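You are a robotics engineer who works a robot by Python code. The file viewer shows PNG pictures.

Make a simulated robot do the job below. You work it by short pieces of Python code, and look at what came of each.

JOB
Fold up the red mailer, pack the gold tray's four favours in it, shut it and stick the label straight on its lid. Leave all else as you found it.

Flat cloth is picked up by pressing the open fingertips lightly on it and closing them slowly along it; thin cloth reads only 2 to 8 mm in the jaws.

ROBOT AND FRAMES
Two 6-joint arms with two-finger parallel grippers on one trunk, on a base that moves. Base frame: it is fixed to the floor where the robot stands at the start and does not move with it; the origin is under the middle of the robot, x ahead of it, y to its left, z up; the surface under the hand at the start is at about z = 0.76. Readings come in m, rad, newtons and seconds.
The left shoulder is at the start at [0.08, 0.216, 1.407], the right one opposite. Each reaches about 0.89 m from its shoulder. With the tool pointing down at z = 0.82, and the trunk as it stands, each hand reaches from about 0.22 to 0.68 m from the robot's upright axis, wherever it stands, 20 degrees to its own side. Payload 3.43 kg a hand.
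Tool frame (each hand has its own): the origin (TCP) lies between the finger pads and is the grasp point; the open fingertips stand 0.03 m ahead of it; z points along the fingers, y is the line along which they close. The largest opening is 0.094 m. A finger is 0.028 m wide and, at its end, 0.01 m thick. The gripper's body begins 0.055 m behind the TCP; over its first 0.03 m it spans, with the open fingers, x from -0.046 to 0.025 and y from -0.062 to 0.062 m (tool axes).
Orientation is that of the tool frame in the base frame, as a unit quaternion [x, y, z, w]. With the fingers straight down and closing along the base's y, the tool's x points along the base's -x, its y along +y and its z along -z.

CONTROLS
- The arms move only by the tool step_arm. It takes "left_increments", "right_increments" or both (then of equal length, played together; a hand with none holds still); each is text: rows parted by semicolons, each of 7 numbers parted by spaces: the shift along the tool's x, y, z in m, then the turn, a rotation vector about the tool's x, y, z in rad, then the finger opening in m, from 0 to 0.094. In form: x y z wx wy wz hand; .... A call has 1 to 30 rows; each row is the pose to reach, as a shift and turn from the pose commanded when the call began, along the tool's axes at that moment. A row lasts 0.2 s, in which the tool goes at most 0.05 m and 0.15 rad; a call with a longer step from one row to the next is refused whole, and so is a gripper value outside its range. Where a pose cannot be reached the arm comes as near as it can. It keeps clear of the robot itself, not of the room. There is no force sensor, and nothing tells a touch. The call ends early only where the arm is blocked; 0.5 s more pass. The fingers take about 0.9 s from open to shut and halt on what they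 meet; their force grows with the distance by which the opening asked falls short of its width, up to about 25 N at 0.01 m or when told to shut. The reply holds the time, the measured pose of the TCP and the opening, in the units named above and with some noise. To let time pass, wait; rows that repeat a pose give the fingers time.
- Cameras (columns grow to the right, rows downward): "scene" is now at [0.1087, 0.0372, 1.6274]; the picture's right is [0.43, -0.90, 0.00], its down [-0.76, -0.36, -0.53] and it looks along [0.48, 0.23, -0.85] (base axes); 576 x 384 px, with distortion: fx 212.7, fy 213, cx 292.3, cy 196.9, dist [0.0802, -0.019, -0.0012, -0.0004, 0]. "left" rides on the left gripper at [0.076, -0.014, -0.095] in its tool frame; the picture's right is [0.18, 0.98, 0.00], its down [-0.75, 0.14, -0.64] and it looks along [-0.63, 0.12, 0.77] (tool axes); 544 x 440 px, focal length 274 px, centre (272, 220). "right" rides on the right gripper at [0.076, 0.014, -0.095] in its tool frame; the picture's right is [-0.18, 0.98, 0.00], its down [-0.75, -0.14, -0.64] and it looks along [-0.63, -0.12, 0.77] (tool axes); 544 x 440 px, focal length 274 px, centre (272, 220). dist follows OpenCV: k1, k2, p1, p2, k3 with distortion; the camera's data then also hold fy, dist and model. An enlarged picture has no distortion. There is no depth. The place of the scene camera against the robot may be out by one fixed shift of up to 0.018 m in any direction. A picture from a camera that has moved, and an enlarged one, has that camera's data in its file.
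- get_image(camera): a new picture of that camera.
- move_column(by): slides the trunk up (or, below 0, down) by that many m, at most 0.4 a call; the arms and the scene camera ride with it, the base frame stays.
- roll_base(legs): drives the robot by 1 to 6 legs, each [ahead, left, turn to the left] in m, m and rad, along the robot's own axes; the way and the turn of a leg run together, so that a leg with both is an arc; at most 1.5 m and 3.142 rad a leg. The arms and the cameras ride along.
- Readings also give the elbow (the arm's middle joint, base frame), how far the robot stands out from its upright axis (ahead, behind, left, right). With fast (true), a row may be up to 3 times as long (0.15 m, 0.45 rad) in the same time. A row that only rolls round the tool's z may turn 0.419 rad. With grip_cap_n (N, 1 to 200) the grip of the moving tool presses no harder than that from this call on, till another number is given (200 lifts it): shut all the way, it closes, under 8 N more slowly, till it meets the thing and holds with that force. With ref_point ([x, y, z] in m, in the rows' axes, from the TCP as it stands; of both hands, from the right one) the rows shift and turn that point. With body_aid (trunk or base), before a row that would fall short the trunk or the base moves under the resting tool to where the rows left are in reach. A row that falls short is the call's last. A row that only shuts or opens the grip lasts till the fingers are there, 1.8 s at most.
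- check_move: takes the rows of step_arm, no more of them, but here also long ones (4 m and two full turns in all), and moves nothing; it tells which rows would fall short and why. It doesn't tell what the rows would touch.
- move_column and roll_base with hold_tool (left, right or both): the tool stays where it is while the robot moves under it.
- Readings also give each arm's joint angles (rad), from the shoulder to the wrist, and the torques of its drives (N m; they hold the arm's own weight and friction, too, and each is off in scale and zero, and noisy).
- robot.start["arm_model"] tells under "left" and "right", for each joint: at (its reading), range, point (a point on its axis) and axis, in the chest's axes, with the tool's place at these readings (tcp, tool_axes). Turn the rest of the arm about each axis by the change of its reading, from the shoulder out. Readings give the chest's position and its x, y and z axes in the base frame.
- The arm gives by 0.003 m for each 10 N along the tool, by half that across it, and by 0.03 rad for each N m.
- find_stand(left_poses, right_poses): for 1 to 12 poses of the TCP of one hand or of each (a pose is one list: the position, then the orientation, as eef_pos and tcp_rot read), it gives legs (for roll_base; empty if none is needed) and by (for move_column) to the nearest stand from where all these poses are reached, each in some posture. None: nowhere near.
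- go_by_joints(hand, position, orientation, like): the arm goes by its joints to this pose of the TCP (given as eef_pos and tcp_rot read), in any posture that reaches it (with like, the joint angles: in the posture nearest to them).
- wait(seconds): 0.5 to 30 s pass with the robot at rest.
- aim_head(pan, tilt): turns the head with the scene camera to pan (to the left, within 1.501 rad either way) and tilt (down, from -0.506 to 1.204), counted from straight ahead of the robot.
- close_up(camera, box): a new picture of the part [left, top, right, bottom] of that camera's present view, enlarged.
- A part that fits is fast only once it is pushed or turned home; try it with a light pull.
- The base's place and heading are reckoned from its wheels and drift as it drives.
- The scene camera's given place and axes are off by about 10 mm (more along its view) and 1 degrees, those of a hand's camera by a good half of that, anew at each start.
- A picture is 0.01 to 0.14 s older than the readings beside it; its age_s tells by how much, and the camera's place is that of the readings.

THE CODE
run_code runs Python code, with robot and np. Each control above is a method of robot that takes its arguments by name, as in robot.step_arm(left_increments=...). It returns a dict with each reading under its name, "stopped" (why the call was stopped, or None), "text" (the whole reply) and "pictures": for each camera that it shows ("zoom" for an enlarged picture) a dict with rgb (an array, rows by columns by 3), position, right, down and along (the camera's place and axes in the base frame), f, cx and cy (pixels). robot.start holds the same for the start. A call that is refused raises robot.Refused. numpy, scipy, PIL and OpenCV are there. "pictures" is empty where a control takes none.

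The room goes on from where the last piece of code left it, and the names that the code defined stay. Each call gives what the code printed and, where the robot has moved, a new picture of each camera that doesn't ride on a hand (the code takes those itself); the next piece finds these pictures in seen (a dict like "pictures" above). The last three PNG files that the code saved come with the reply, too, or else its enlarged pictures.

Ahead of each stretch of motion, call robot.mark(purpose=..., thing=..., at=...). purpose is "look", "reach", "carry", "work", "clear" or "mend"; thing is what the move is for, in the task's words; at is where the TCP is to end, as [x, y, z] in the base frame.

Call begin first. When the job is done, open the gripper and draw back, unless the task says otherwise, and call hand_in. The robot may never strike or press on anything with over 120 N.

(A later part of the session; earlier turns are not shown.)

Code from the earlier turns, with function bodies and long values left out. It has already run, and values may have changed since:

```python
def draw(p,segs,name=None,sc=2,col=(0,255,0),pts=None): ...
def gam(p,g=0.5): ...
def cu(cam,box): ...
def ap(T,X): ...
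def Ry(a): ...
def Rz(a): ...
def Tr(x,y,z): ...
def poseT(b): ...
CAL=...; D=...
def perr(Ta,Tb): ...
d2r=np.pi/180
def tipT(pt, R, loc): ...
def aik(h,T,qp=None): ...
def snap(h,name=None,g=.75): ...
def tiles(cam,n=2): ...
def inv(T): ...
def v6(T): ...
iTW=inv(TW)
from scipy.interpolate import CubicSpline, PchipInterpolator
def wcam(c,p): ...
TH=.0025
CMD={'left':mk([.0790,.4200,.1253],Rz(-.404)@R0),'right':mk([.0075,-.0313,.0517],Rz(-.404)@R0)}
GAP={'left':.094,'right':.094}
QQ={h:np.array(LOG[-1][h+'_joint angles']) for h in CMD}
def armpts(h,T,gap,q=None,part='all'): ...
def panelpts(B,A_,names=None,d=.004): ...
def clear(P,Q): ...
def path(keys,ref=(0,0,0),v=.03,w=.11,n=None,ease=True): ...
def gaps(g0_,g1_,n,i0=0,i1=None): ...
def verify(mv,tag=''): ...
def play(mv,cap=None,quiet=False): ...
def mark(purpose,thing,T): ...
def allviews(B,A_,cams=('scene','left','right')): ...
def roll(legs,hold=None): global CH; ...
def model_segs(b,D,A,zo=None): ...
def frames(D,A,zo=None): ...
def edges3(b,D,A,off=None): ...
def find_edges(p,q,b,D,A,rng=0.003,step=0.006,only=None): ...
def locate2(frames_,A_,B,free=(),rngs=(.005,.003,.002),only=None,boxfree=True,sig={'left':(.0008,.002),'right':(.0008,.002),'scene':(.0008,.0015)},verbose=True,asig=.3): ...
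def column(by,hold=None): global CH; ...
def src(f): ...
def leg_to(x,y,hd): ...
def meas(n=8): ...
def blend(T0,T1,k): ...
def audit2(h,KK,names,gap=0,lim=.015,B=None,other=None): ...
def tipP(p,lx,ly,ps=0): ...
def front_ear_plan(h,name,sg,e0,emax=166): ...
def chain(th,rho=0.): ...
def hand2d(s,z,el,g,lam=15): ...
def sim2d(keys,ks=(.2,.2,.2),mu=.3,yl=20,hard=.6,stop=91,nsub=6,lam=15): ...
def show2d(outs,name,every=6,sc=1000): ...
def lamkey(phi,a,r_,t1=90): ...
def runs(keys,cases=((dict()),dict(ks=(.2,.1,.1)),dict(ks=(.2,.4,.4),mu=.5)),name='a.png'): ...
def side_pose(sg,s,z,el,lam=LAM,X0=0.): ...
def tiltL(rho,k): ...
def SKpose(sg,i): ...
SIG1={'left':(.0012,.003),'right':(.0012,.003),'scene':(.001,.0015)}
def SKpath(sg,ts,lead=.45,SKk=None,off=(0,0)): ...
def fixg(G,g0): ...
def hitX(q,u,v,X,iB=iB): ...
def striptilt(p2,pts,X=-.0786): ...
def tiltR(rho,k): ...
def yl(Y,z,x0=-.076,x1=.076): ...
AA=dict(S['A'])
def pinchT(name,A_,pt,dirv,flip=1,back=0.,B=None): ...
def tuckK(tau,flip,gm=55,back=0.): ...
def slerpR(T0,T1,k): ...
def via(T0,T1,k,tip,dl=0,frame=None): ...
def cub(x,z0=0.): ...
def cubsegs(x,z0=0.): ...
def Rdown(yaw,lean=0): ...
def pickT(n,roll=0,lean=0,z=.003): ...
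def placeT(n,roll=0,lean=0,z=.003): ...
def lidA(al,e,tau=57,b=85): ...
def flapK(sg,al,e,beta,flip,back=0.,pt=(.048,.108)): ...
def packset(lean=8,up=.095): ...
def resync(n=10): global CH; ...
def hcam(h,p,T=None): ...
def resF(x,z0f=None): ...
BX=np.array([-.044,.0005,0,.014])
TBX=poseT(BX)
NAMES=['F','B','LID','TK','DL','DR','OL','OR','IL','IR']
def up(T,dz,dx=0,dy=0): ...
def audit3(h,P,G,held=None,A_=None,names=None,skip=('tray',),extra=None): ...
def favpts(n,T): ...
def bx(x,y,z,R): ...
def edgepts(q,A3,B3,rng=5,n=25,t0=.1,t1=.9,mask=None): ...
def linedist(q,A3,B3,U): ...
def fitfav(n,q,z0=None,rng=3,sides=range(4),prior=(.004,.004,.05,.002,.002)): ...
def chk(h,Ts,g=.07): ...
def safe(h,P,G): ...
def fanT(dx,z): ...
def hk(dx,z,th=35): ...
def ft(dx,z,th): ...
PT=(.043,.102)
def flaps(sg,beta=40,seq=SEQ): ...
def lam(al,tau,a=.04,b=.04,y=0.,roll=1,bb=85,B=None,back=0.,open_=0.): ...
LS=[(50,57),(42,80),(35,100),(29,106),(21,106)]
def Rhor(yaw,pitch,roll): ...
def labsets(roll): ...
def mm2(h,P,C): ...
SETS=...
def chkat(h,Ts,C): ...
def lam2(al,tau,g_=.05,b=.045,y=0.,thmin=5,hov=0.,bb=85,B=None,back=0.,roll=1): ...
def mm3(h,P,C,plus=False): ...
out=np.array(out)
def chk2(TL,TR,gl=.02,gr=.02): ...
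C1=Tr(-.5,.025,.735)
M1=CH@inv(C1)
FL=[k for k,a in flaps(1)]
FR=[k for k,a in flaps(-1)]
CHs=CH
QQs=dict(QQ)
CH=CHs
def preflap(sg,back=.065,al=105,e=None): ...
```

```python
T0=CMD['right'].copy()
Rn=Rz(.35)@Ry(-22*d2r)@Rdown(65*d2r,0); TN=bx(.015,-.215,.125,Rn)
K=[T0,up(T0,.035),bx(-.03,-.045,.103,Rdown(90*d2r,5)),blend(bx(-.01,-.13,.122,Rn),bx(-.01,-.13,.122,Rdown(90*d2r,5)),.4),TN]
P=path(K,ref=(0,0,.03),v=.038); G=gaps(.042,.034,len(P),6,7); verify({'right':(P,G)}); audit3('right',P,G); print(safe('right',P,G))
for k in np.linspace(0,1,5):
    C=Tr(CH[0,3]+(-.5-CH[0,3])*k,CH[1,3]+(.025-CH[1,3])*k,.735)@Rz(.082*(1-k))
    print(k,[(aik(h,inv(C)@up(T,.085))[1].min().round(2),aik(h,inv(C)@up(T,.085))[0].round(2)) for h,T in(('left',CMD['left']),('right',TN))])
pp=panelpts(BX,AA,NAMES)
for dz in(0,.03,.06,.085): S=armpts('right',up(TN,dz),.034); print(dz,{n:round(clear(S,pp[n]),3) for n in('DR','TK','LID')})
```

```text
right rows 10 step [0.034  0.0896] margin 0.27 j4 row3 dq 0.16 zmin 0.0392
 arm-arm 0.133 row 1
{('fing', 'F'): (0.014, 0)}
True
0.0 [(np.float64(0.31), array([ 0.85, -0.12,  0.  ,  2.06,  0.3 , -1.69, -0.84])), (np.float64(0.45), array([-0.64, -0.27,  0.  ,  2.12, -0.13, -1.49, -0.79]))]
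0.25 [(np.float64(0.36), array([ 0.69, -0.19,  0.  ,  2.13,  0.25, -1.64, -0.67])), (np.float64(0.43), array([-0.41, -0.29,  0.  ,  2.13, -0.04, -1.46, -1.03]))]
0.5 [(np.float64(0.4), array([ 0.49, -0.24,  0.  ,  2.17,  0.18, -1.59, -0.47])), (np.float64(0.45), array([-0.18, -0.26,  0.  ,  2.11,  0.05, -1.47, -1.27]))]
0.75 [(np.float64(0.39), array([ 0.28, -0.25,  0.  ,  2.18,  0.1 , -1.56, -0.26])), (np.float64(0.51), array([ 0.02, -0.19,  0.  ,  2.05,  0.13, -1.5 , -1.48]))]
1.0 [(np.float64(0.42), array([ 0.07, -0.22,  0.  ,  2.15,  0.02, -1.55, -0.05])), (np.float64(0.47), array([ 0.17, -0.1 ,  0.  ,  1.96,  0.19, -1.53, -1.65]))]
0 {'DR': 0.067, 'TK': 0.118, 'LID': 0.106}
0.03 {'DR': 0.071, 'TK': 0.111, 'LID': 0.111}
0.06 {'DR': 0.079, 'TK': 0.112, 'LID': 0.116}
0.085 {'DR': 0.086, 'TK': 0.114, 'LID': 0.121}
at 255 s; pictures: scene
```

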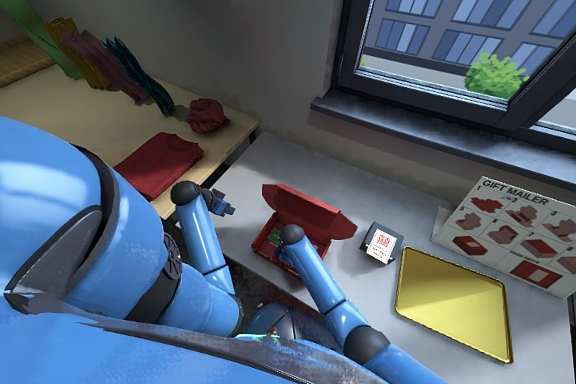

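```python
mark('clear','silk fan favour',TN); r=play({'right':([T0]+[],[.042])},quiet=True)
r=play({'right':(P,G)})
p=cu('scene',[235,170,425,297]); draw(gam(wcam('scene',p),.8),[],'a.png')
pr=snap('right'); draw(gam(hcam('right',pr),.7),model_segs(BX,D,AA),'b.png')
```

```text
t 258.3 trunk [-0.745, 0.095]
  left cmd [-0.0761  0.2618  0.1765] err mm [-2.  -1.  -0.2] rot [ 0.    -0.004 -0.001] gap 0.034 tq [0.08, 6.03, 0.11, 7.49, 0.34, 0.29, -0.04]
  right cmd [-0.0365 -0.2183  0.1528] err mm [-2.7 -1.3  0.5] rot [-0.004 -0.001 -0.003] gap 0.0337 tq [-0.28, 3.67, 0.3, 10.43, -0.32, 0.32, 0.02]
at 258 s; pictures: scene, a.png, b.png
```

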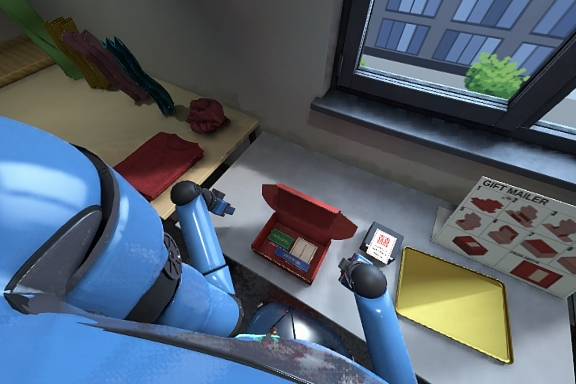

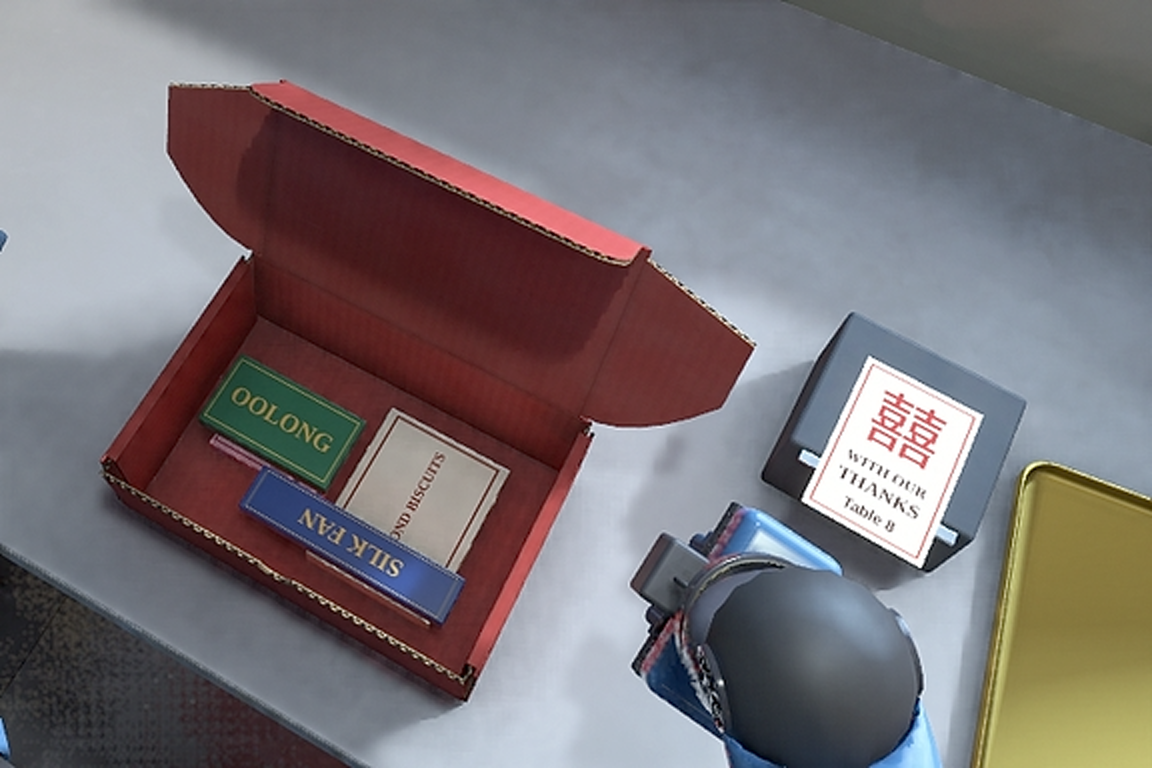

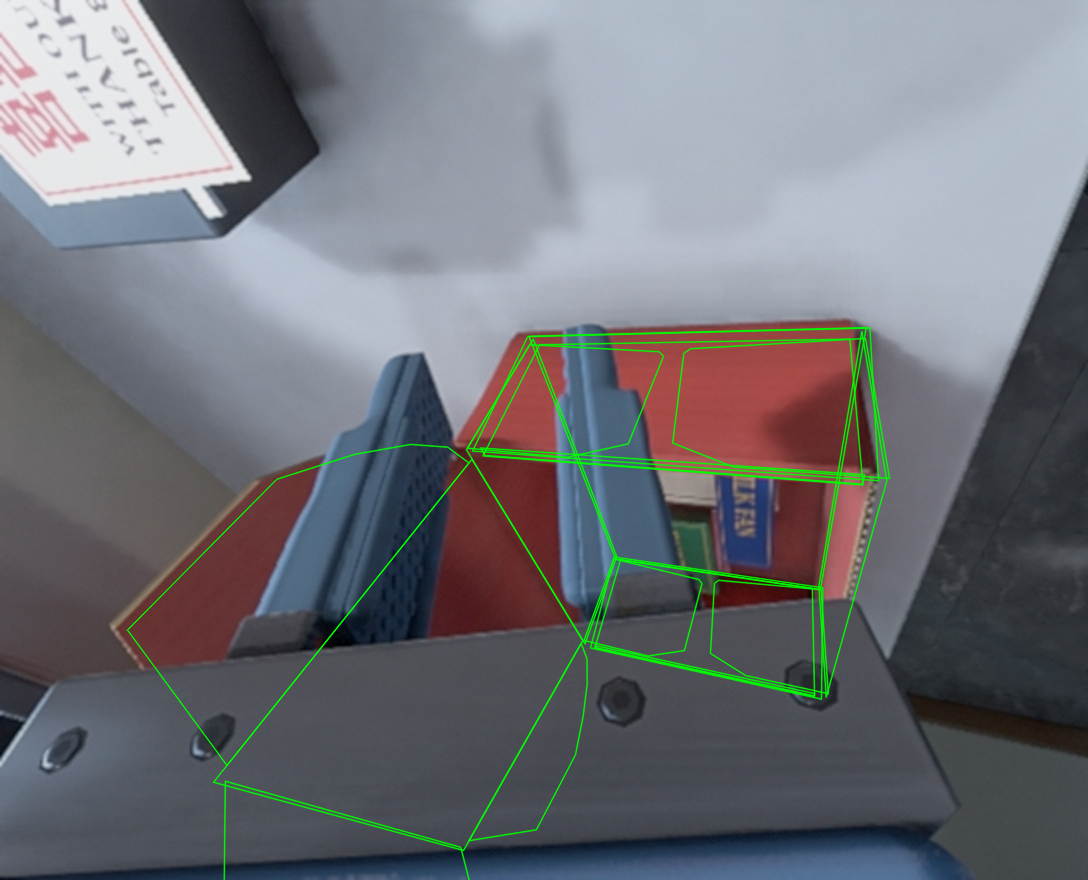

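```python
mark('reach','mailer dust flaps',preflap(-1))
r=column(.085)
leg=leg_to(-.5,.022,0.); print(leg)
r,M=roll([leg],hold='both'); print(CH[:3,3],np.arctan2(CH[1,0],CH[0,0]))
resync(14); print(CH[:3,3],ap(iTW,r['chest position']))
ps=robot.get_image(camera='scene')['pictures']['scene']; draw(wcam('scene',ps),model_segs(BX,D,AA),'a.png')
```

```text
t 259.9 trunk [-0.83, 0.01]
  left cmd [-0.0761  0.2618  0.2615] err mm [-2.4 -1.   0.6] rot [ 0.    -0.002 -0.001] gap 0.034 tq [0.14, 6.86, 0.11, 7.71, 0.36, 0.26, -0.03]
  right cmd [-0.0365 -0.2183  0.2378] err mm [-2.3 -1.9 -2.1] rot [-0.007 -0.001 -0.002] gap 0.0337 tq [-0.08, 3.71, 0.63, 11.29, -0.29, 0.19, 0.0]
[-0.09461395180638622, 0.23190027924221218, -0.08254038846097726]
t 265.5 trunk [-0.829, 0.011]
  left cmd [-0.0761  0.2618  0.2615] err mm [-1.2 -4.   0.9] rot [ 0.002  0.    -0.009] gap 0.034 tq [0.3, 4.58, 0.0, 7.93, 0.09, 0.53, -0.03]
  right cmd [-0.0365 -0.2183  0.2378] err mm [-2.9 -3.3 -2.2] rot [-0.006 -0.002 -0.002] gap 0.0337 tq [-0.28, 6.53, 0.06, 10.57, 0.24, 0.27, 0.02]
[-0.4969  0.0191  0.7349] -0.0024596115390227396
left [ 0.0002 -0.0037  0.0002  0.002   0.0011 -0.0093]
right [-0.0027 -0.0028 -0.0006 -0.0099 -0.0006 -0.0024]
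[-0.4991  0.0208  0.7349] [-0.4991  0.0208  0.7342]
at 266 s; pictures: scene, a.png
```

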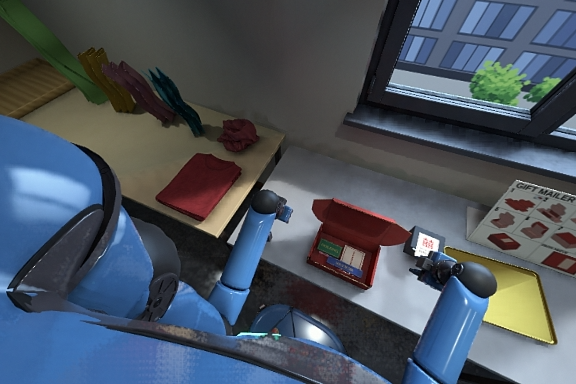

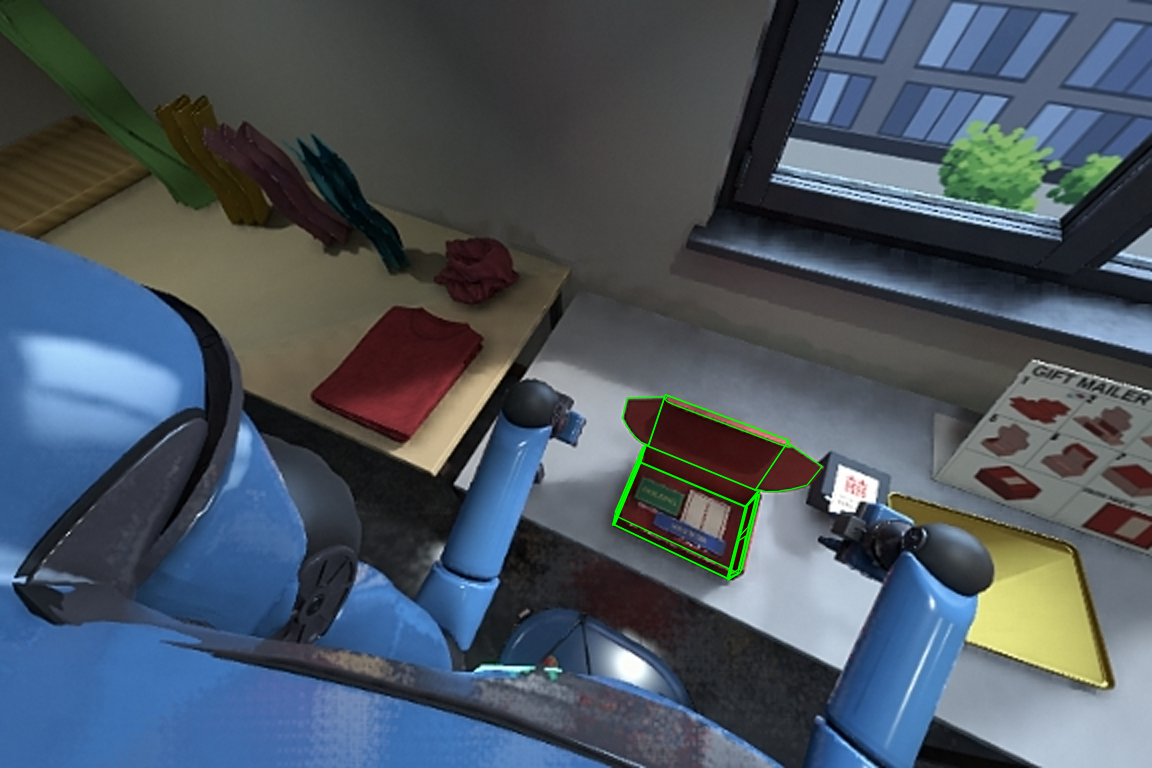

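```python
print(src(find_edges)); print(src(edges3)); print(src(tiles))
V=allviews(BX,AA)
L=locate2(V,AA,BX,free=('LID','TK','DL','DR','F','B'),rngs=(.007,.004,.002),sig=SIG1)
for i in range(3): locate2(V[i:i+1],L['A'],L['B'],free=(),rngs=(.003,.002),sig=SIG1)
SB=[295,185,425,295]; SB=[285,190,435,290]
p=cu('scene',SB); draw(L['scene'](p),model_segs(L['B'],D,L['A']),'a.png')
draw(gam(L['left'](snap('left')),.7),model_segs(L['B'],D,L['A']),'b.png'); draw(gam(L['right'](snap('right')),.7),model_segs(L['B'],D,L['A']),'c.png')
for h in CMD: print(h,perr(CMD[h],L[h+'_tool']))
```

```text
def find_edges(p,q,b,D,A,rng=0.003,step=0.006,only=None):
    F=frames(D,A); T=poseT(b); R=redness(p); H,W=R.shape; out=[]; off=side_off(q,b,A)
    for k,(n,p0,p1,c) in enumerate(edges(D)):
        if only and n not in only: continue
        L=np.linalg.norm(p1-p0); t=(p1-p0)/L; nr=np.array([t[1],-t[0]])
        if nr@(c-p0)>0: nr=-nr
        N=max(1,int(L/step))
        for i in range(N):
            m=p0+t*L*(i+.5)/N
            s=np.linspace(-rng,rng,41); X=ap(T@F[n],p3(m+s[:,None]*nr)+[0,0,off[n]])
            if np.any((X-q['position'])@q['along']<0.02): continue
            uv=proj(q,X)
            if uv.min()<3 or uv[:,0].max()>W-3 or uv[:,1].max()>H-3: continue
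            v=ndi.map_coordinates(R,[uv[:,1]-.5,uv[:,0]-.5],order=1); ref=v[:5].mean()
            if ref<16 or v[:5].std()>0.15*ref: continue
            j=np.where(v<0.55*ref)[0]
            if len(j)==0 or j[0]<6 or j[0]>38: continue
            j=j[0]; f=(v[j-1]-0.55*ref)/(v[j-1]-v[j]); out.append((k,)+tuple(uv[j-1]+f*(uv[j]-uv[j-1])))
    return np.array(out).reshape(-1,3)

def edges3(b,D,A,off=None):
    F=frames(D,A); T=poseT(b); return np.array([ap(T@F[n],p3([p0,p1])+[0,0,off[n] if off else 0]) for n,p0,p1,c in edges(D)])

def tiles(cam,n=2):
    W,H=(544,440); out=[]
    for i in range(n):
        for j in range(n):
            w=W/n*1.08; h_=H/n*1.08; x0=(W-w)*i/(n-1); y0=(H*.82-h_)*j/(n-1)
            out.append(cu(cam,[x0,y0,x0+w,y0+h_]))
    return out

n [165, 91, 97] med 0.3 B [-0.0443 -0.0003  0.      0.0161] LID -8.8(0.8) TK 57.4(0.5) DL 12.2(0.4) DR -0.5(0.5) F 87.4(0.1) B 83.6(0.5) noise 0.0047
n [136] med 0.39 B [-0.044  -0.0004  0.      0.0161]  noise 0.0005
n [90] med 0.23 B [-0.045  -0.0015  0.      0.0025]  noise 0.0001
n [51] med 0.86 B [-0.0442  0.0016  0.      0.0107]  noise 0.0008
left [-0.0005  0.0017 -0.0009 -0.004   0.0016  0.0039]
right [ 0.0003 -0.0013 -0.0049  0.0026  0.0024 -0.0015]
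at 266 s; pictures: a.png, b.png, c.png
```

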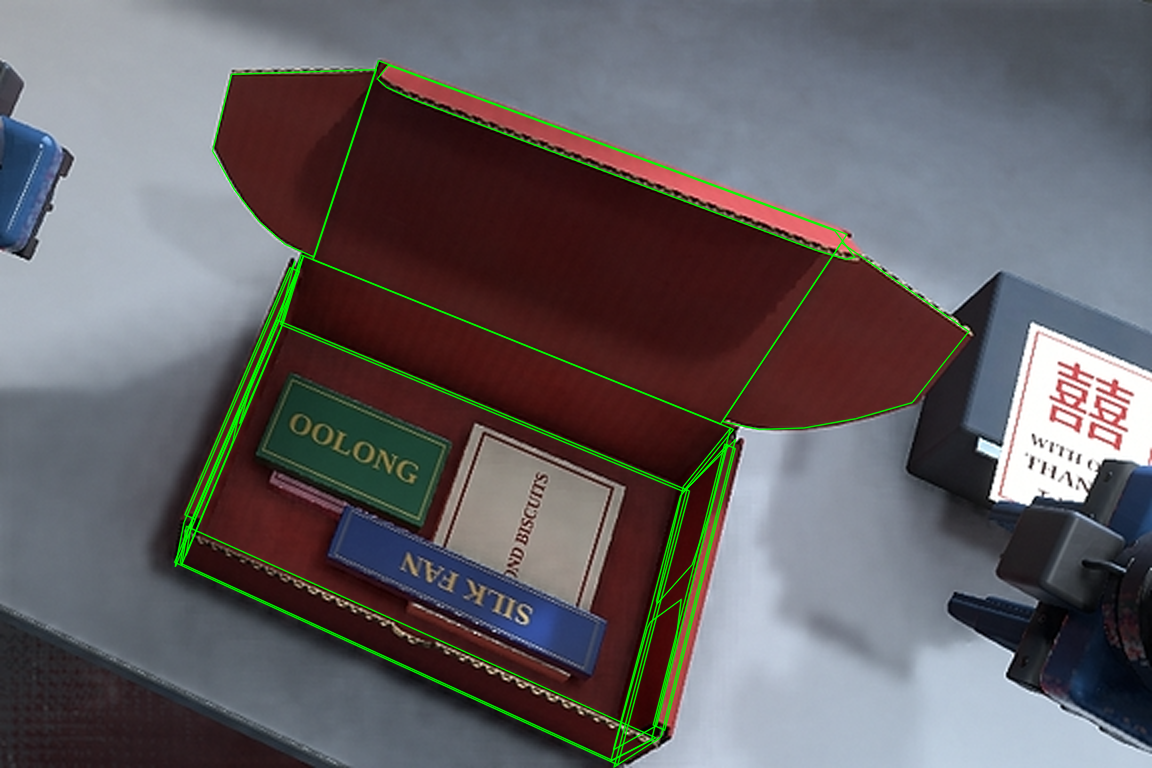

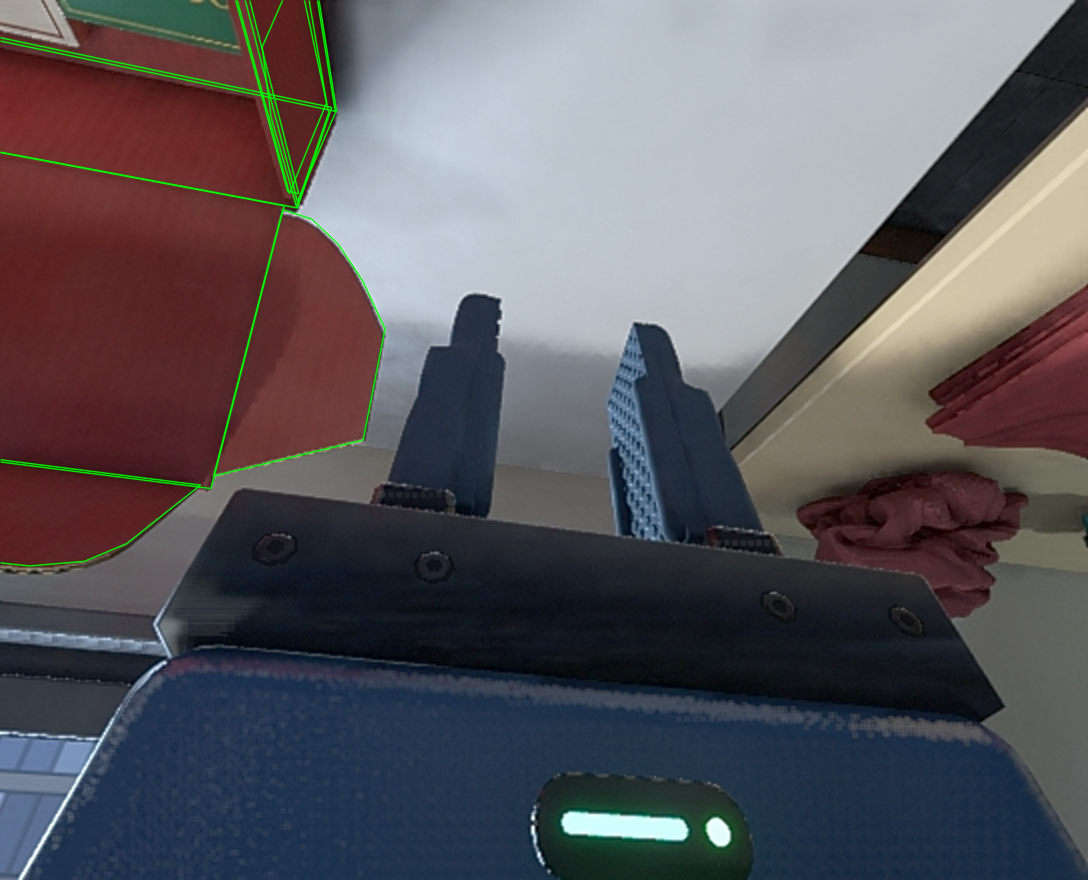

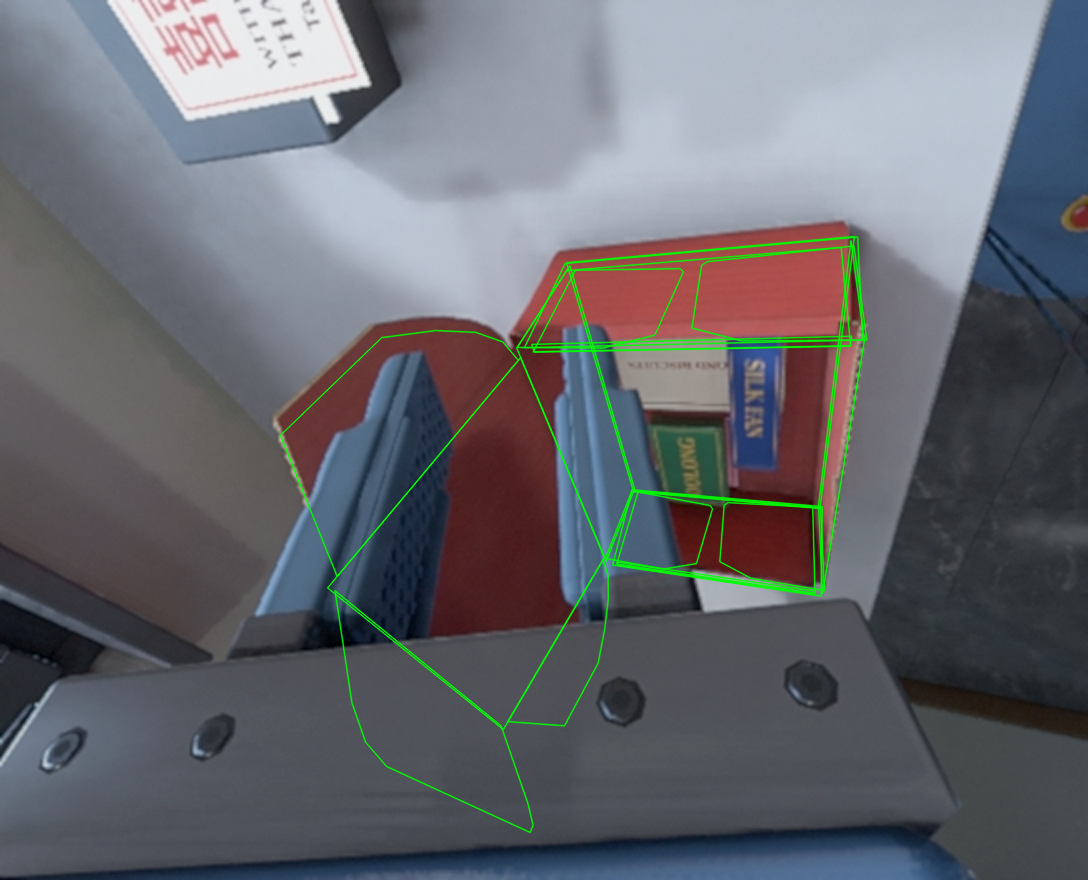

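```python
A1=dict(L['A']); A1['F']=88*d2r
prr=snap('right'); draw(gam(hcam('right',prr),.7),model_segs(L['B'],D,A1,-TH),'a.png')
for dy in(0,-.004,-.008):
    Lr=locate2(V[2:],A1,L['B']+np.array([.003,dy,0,0]),free=(),rngs=(.008,.005,.003,.002),sig=SIG1)
print(perr(CMD['right'],Lr['right_tool']))
draw(gam(Lr['right'](prr),.7),model_segs(Lr['B'],D,A1,-TH),'b.png'); print(CAL)
```

```text
n [151] med 0.41 B [-0.0412 -0.0023  0.      0.0218]  noise 0.0
n [148] med 0.39 B [-0.0408 -0.0021  0.      0.0185]  noise 0.0001
n [208] med 0.84 B [-0.048  -0.0053  0.      0.0281]  noise 0.0023
[-0.0007  0.0013 -0.002   0.019   0.0114 -0.0002]
{'left': array([-0.0044,  0.0034, -0.01  ,  0.0012, -0.0002, -0.0019]), 'right': array([ 0.0093, -0.0077,  0.0012, -0.0053,  0.0095, -0.0009]), 'scene': array([-0.0095,  0.0026,  0.0101,  0.0068, -0.0068, -0.0084])}
at 266 s; pictures: a.png, b.png
```

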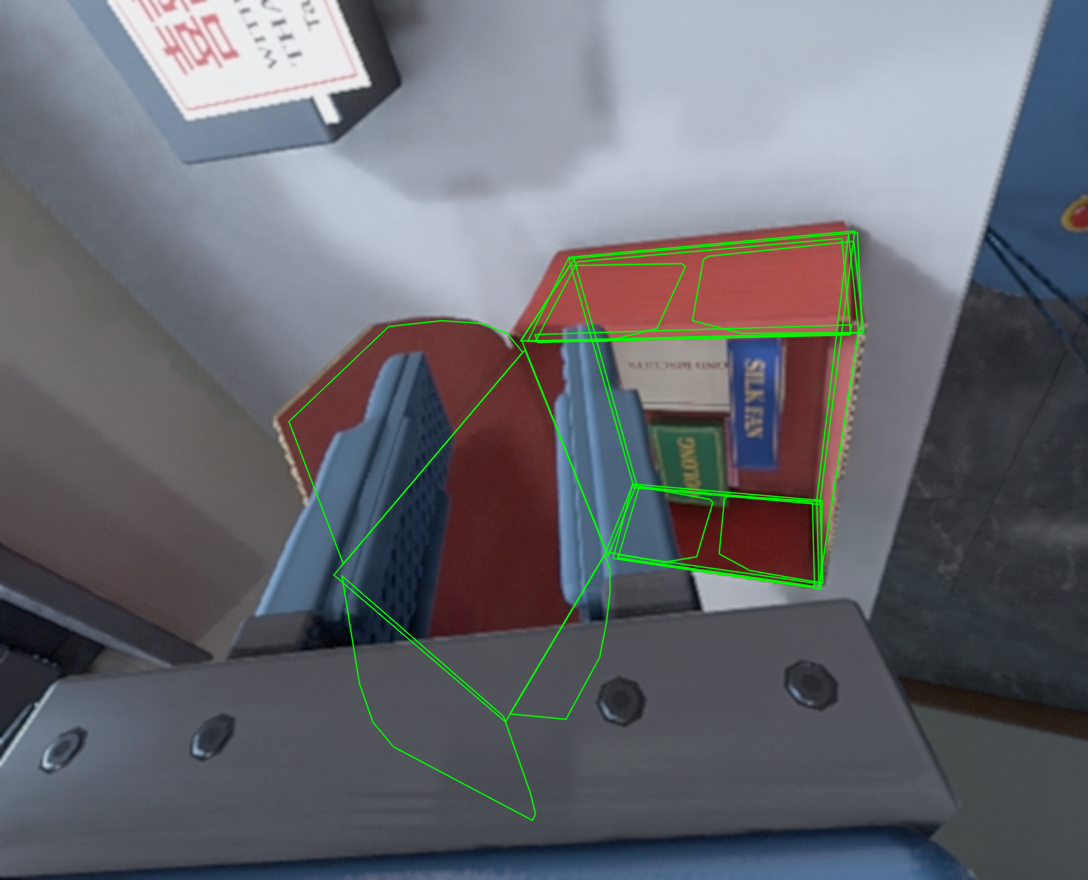

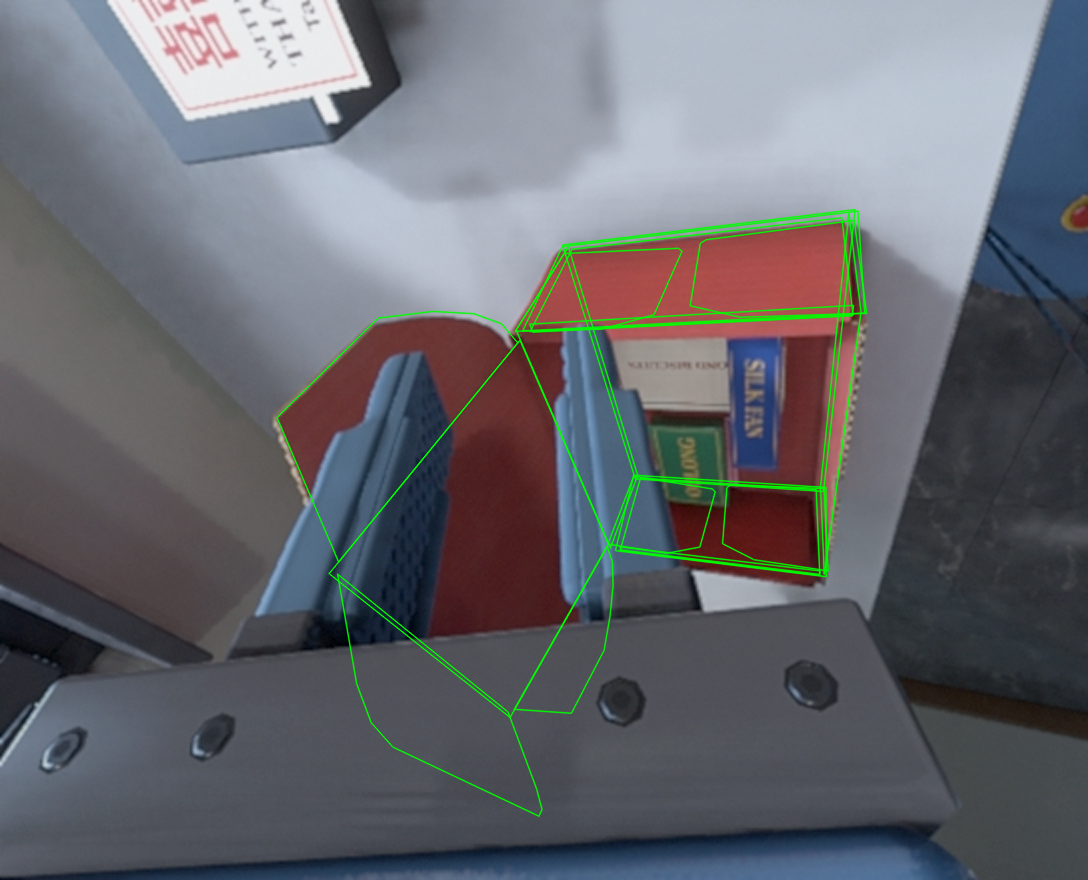

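```python
BX=np.array([-.0432,-.001,0,.015]); TBX=poseT(BX); AA.update(B=84*d2r,LID=-9.2*d2r,TK=57.5*d2r,DL=12.2*d2r,DR=-.4*d2r,F=88*d2r)
def lidA(al,e,tau=57.5,b=84,eR=None):
    A_=dict(AA); A_['B']=b*d2r; A_['LID']=(180-al-b)*d2r; A_['DL']=e*d2r; A_['DR']=(e if eR is None else eR)*d2r; A_['TK']=tau*d2r; return A_
mv={}
for h,sg in(('left',1),('right',-1)):
    T1=preflap(sg,.055,105.2,12.2 if sg>0 else -.4); Tm_=blend(CMD[h],preflap(sg,.085,105.2),.6)
    P=path([CMD[h],Tm_,T1],ref=(0,0,.03),v=.03,w=.12,n=16); mv[h]=(P,[GAP[h]]*len(P)); audit3(h,P,mv[h][1])
verify(mv); print(chk2(mv['left'][0],mv['right'][0]))
```

```text
{('fing', 'DL'): (0.024, 15)}
{('fing', 'DR'): (0.023, 14)}
 left rows 16 step [0.0108 0.0955] margin 0.20 j4 row14 dq 0.09 zmin 0.2077
 right rows 16 step [0.0098 0.0587] margin 0.13 j4 row10 dq 0.17 zmin 0.2010
 arm-arm 0.335 row 0
every row is in reach
at 266 s; pictures: scene
```

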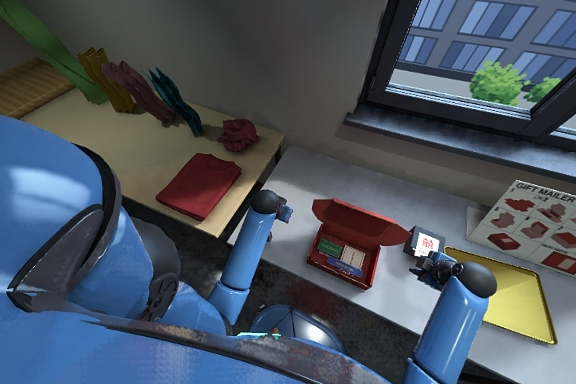

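```python
for h,sg in(('left',1),('right',-1)):
    T1=preflap(sg,.05,105.2,12.2 if sg>0 else -.4); Tm_=blend(CMD[h],preflap(sg,.08,105.2),.6)
    P=path([CMD[h],Tm_,T1],ref=(0,0,.03),v=.03,w=.12,n=13); mv[h]=(P,[GAP[h]]*len(P))
verify(mv)
mark('reach','mailer dust flaps',flaps(-1)[0][0]); r=play(mv)
PAIR={'left':[],'right':[]}
def notepair(n=8):
    MS=meas(n)
    for h in CMD: PAIR[h].append((CMD[h].copy(),MS[h])); print(h,'offs',perr(CMD[h],MS[h]).round(4))
notepair()
draw(gam(hcam('left',snap('left')),.7),model_segs(BX,D,AA),'a.png'); draw(gam(hcam('right',snap('right')),.7),model_segs(BX,D,AA),'b.png')
```

```text
left rows 13 step [0.0135 0.1175] margin 0.21 j4 row11 dq 0.12 zmin 0.2039
 right rows 13 step [0.0119 0.0721] margin 0.14 j4 row8 dq 0.2 zmin 0.1988
 arm-arm 0.336 row 0
t 268.7 trunk [-0.829, 0.011]
  left cmd [0.0671 0.2105 0.2421] err mm [-1.2  0.6  1.1] rot [-0.003 -0.005  0.002] gap 0.034 tq [0.15, 15.41, 0.26, 7.63, 0.69, -0.05, -0.03]
  right cmd [ 0.0933 -0.211   0.2367] err mm [-0.   0.  -0.6] rot [ 0.006 -0.005 -0.001] gap 0.0337 tq [0.11, 17.39, 0.35, 9.27, 0.72, -0.4, 0.11]
left offs [-0.0006  0.0015  0.0015 -0.0017 -0.0038  0.0022]
right offs [-0.0015  0.0016 -0.0006  0.0047 -0.0044  0.0034]
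at 269 s; pictures: scene, a.png, b.png
```

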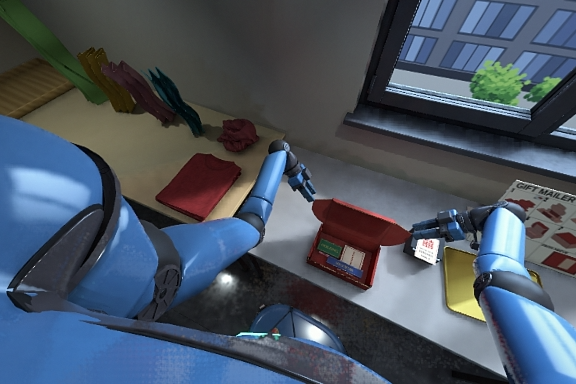

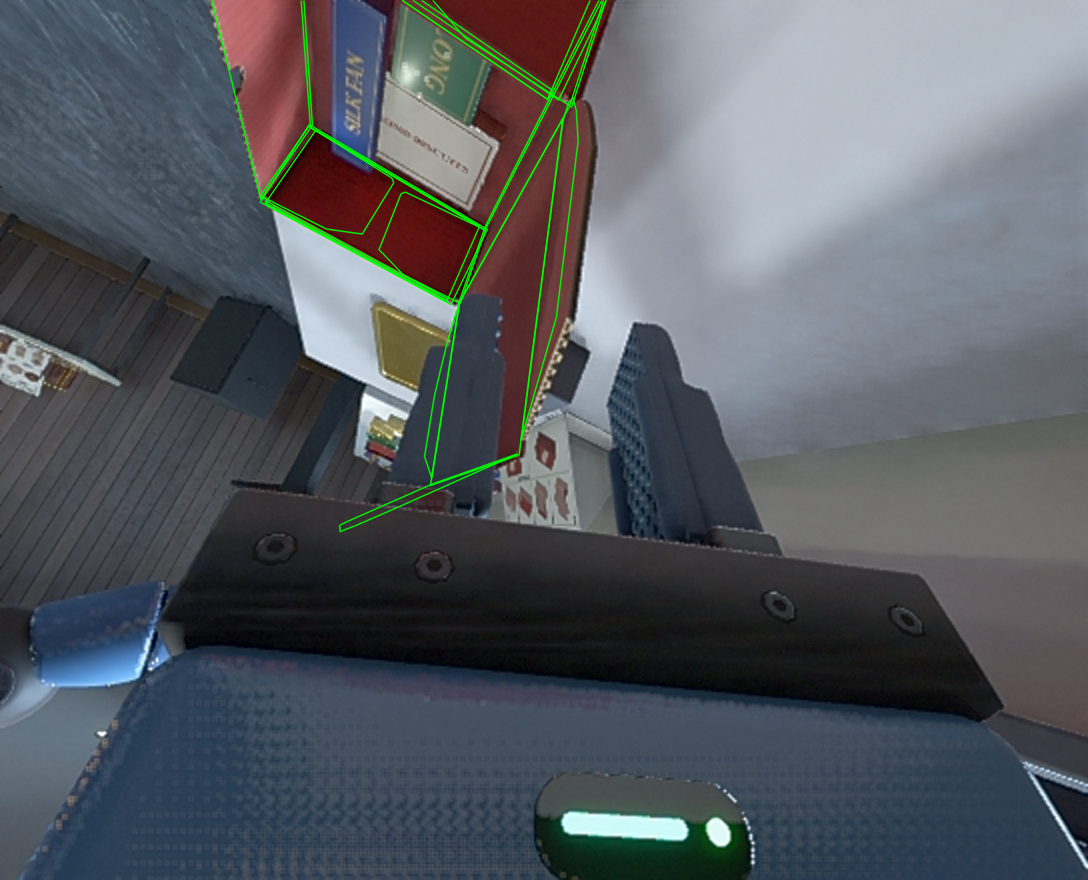

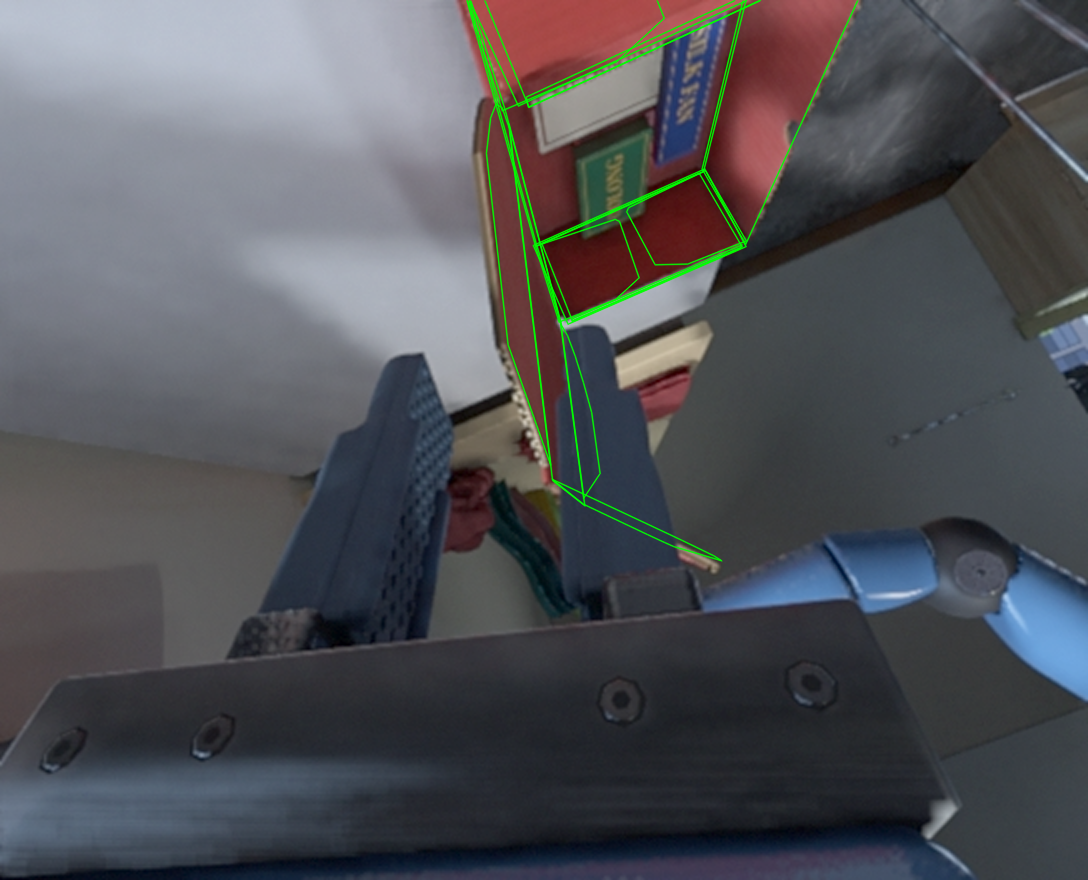

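```python
BX=np.array([-.0422,-.0015,0,.013]); TBX=poseT(BX); AA['DL']=10.6*d2r
mv={}
for h,sg in(('left',1),('right',-1)):
    T1=preflap(sg,0,105.2,10.6 if sg>0 else -.4)
    P=path([CMD[h],T1],ref=(0,0,.03),v=.016); G=gaps(.034,.022,len(P),1,3); mv[h]=(P+[T1],G+[0.])
verify(mv)
r=play(mv,cap=9)
draw(gam(hcam('left',snap('left')),.7),model_segs(BX,D,AA),'a.png'); draw(gam(hcam('right',snap('right')),.7),model_segs(BX,D,AA),'b.png')
p=cu('scene',SB); draw(gam(wcam('scene',p),.8),model_segs(BX,D,AA),'c.png')
```

```text
left rows 6 step [0.0115 0.0068] margin 0.24 j4 row0 dq 0.05 zmin 0.1662
 right rows 6 step [0.0113 0.0005] margin 0.26 j4 row0 dq 0.03 zmin 0.1634
 arm-arm 0.296 row 4
t 271.5 trunk [-0.829, 0.011]
  left cmd [0.0671 0.1787 0.2029] err mm [-0.2  0.5  1. ] rot [-0.    -0.002 -0.004] gap 0.0065 tq [0.52, 15.85, 0.32, 6.45, 0.5, -0.06, 0.0]
  right cmd [ 0.0832 -0.1797  0.1998] err mm [0.9 0.4 0.9] rot [0.004 0.001 0.003] gap 0.0069 tq [0.35, 16.07, 0.39, 7.97, 0.27, -0.38, 0.03]
at 272 s; pictures: scene, a.png, b.png, c.png
```

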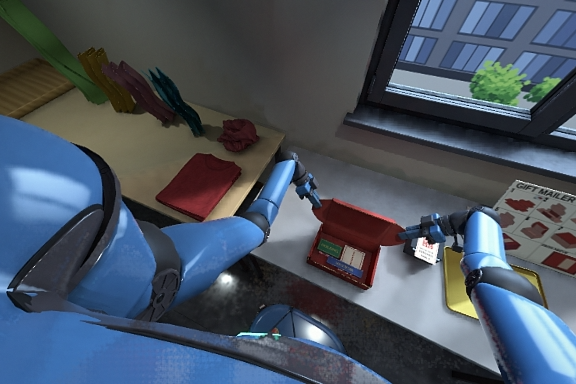

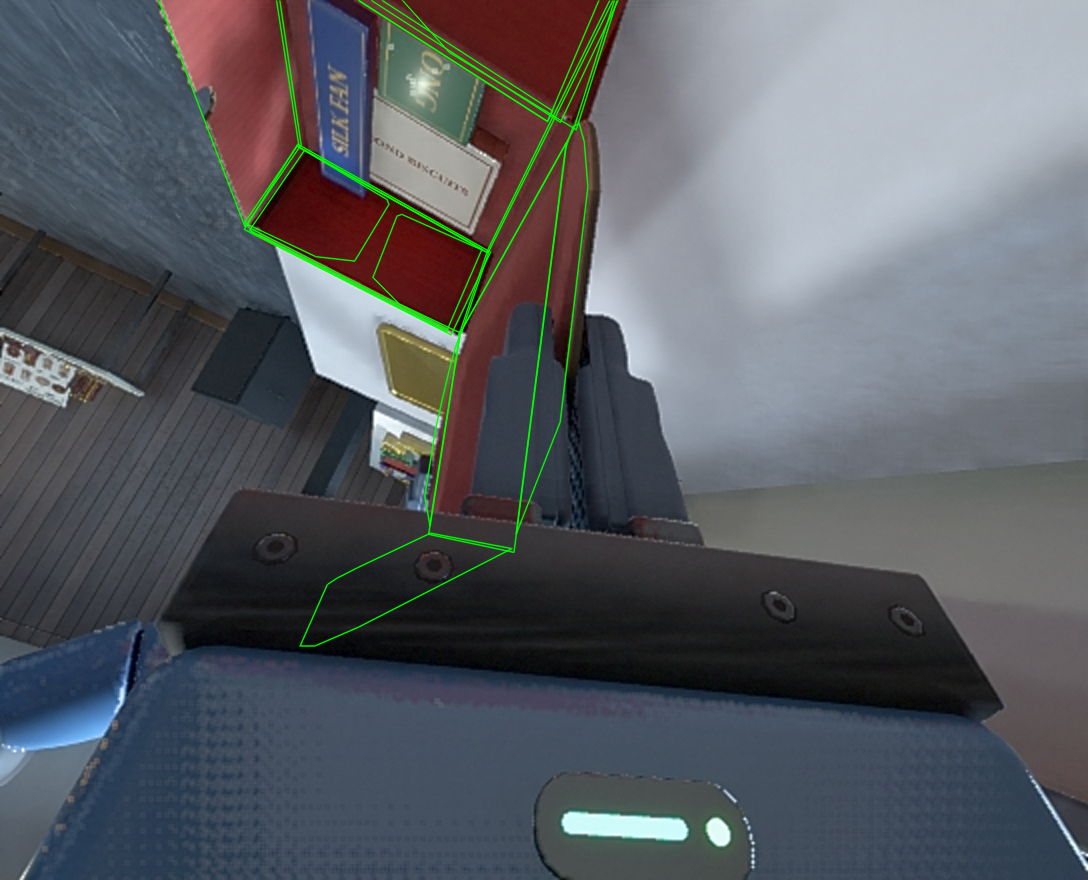

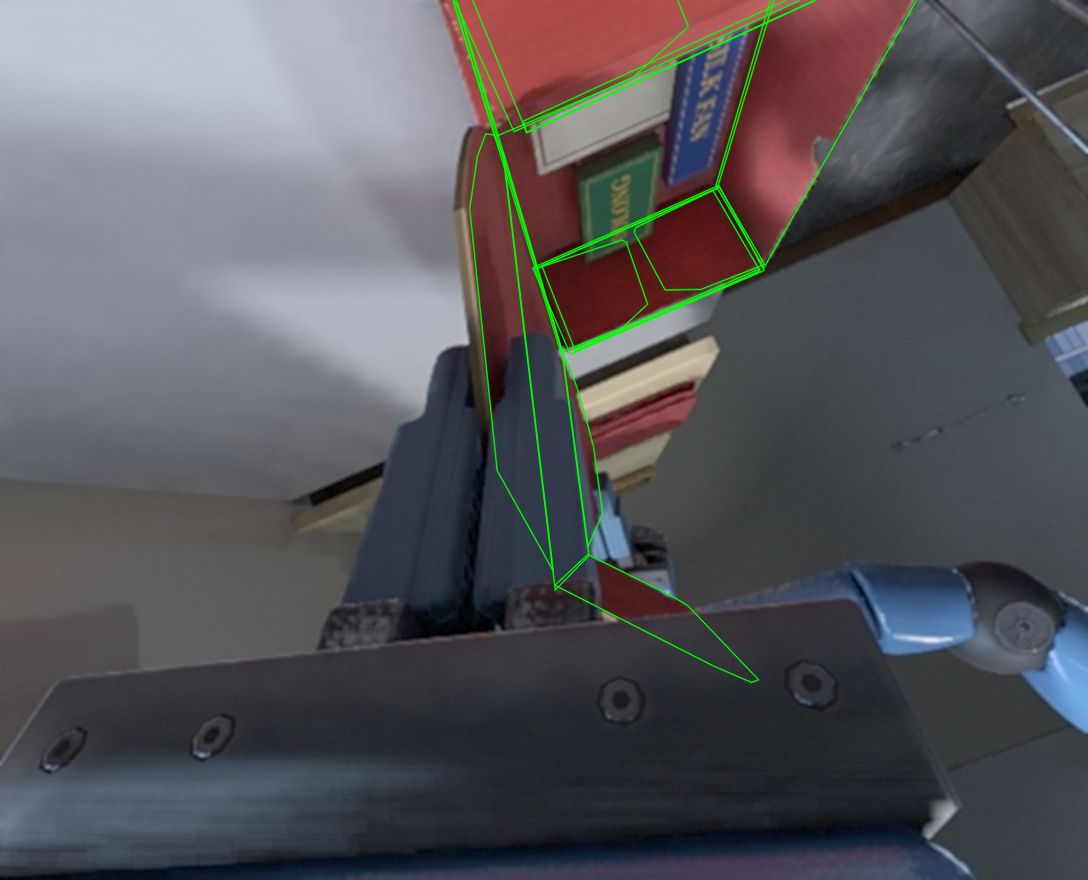

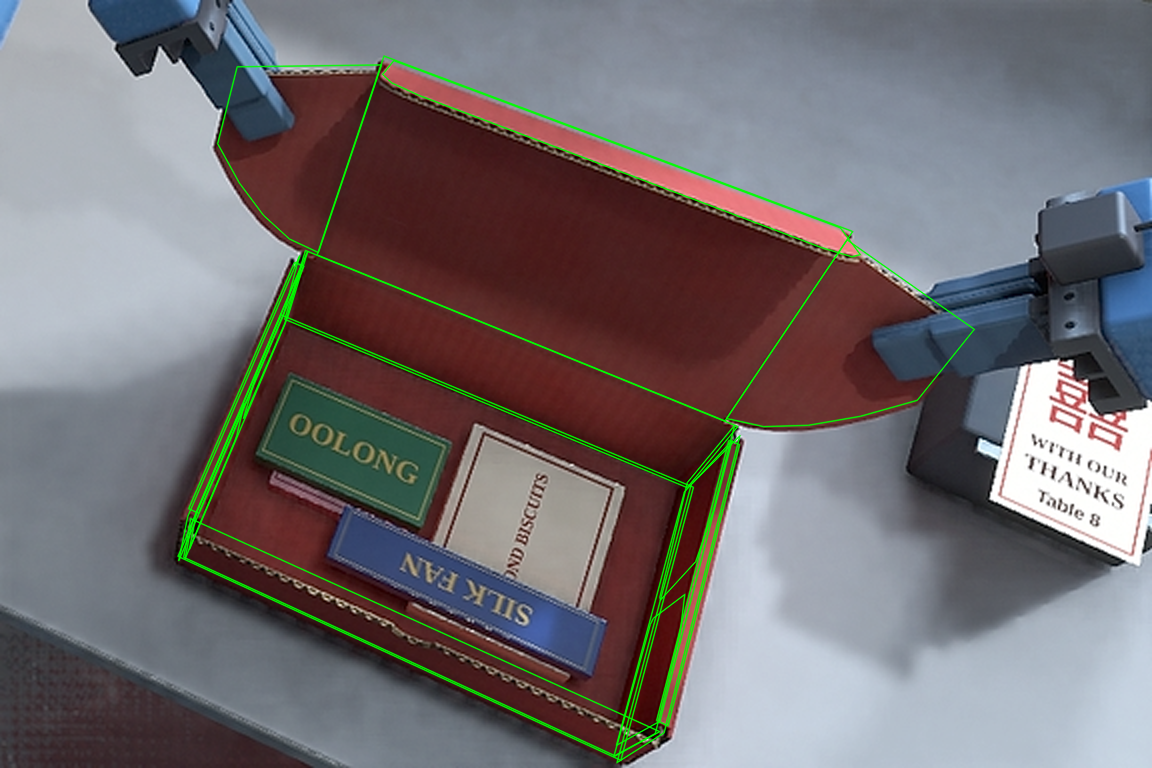

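```python
def flappath(keys,n,ease=True):
    keys=np.array(keys,float); s=np.r_[0,np.cumsum(np.hypot(np.diff(keys[:,0])*1.3,np.diff(keys[:,1:].mean(1))))]; f=PchipInterpolator(s,keys); u=np.arange(1,n+1)/n
    if ease: u=.7*u+.3*(3*u*u-2*u**3)
    v=f(u*s[-1]); return {h:([flapK(sg,k[0],k[i],40,-sg,0,PT)[0] for k in v],[0.]*n) for h,sg,i in(('left',1,1),('right',-1,2))},v
mv,v=flappath([(105.2,10.6,-.4),(103,35,30),(99,62,60),(93,88,88),(88,96,96),(82,96.5,96.5)],20)
verify(mv); print(chk2(mv['left'][0],mv['right'][0]))
mark('work','mailer dust flaps',mv['right'][0][-1]); r=play(mv)
AA=lidA(82,96.5)
draw(gam(hcam('left',snap('left')),.7),model_segs(BX,D,AA),'a.png'); draw(gam(hcam('right',snap('right')),.7),model_segs(BX,D,AA),'b.png')
p=cu('scene',SB); draw(gam(wcam('scene',p),.8),model_segs(BX,D,AA),'c.png')
```

```text
left rows 20 step [0.0078 0.0981] margin 0.35 j4 row0 dq 0.17 zmin 0.1638
 right rows 20 step [0.008  0.1071] margin 0.31 j4 row1 dq 0.23 zmin 0.1638
 arm-arm 0.093 row 19
every row is in reach
t 275.9 trunk [-0.829, 0.011]
  left cmd [-0.0324  0.1092  0.1945] err mm [-2.1  1.1  3.1] rot [ 0.002 -0.011  0.001] gap 0.0064 tq [1.05, 4.76, 0.28, 6.99, -0.17, 0.11, 0.13]
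  right cmd [-0.0296 -0.1119  0.1945] err mm [0.3 0.3 1.1] rot [ 0.001 -0.008 -0.002] gap 0.007 tq [-0.16, 2.24, 0.3, 8.66, 0.13, -0.04, 0.1]
at 276 s; pictures: scene, a.png, b.png, c.png
```

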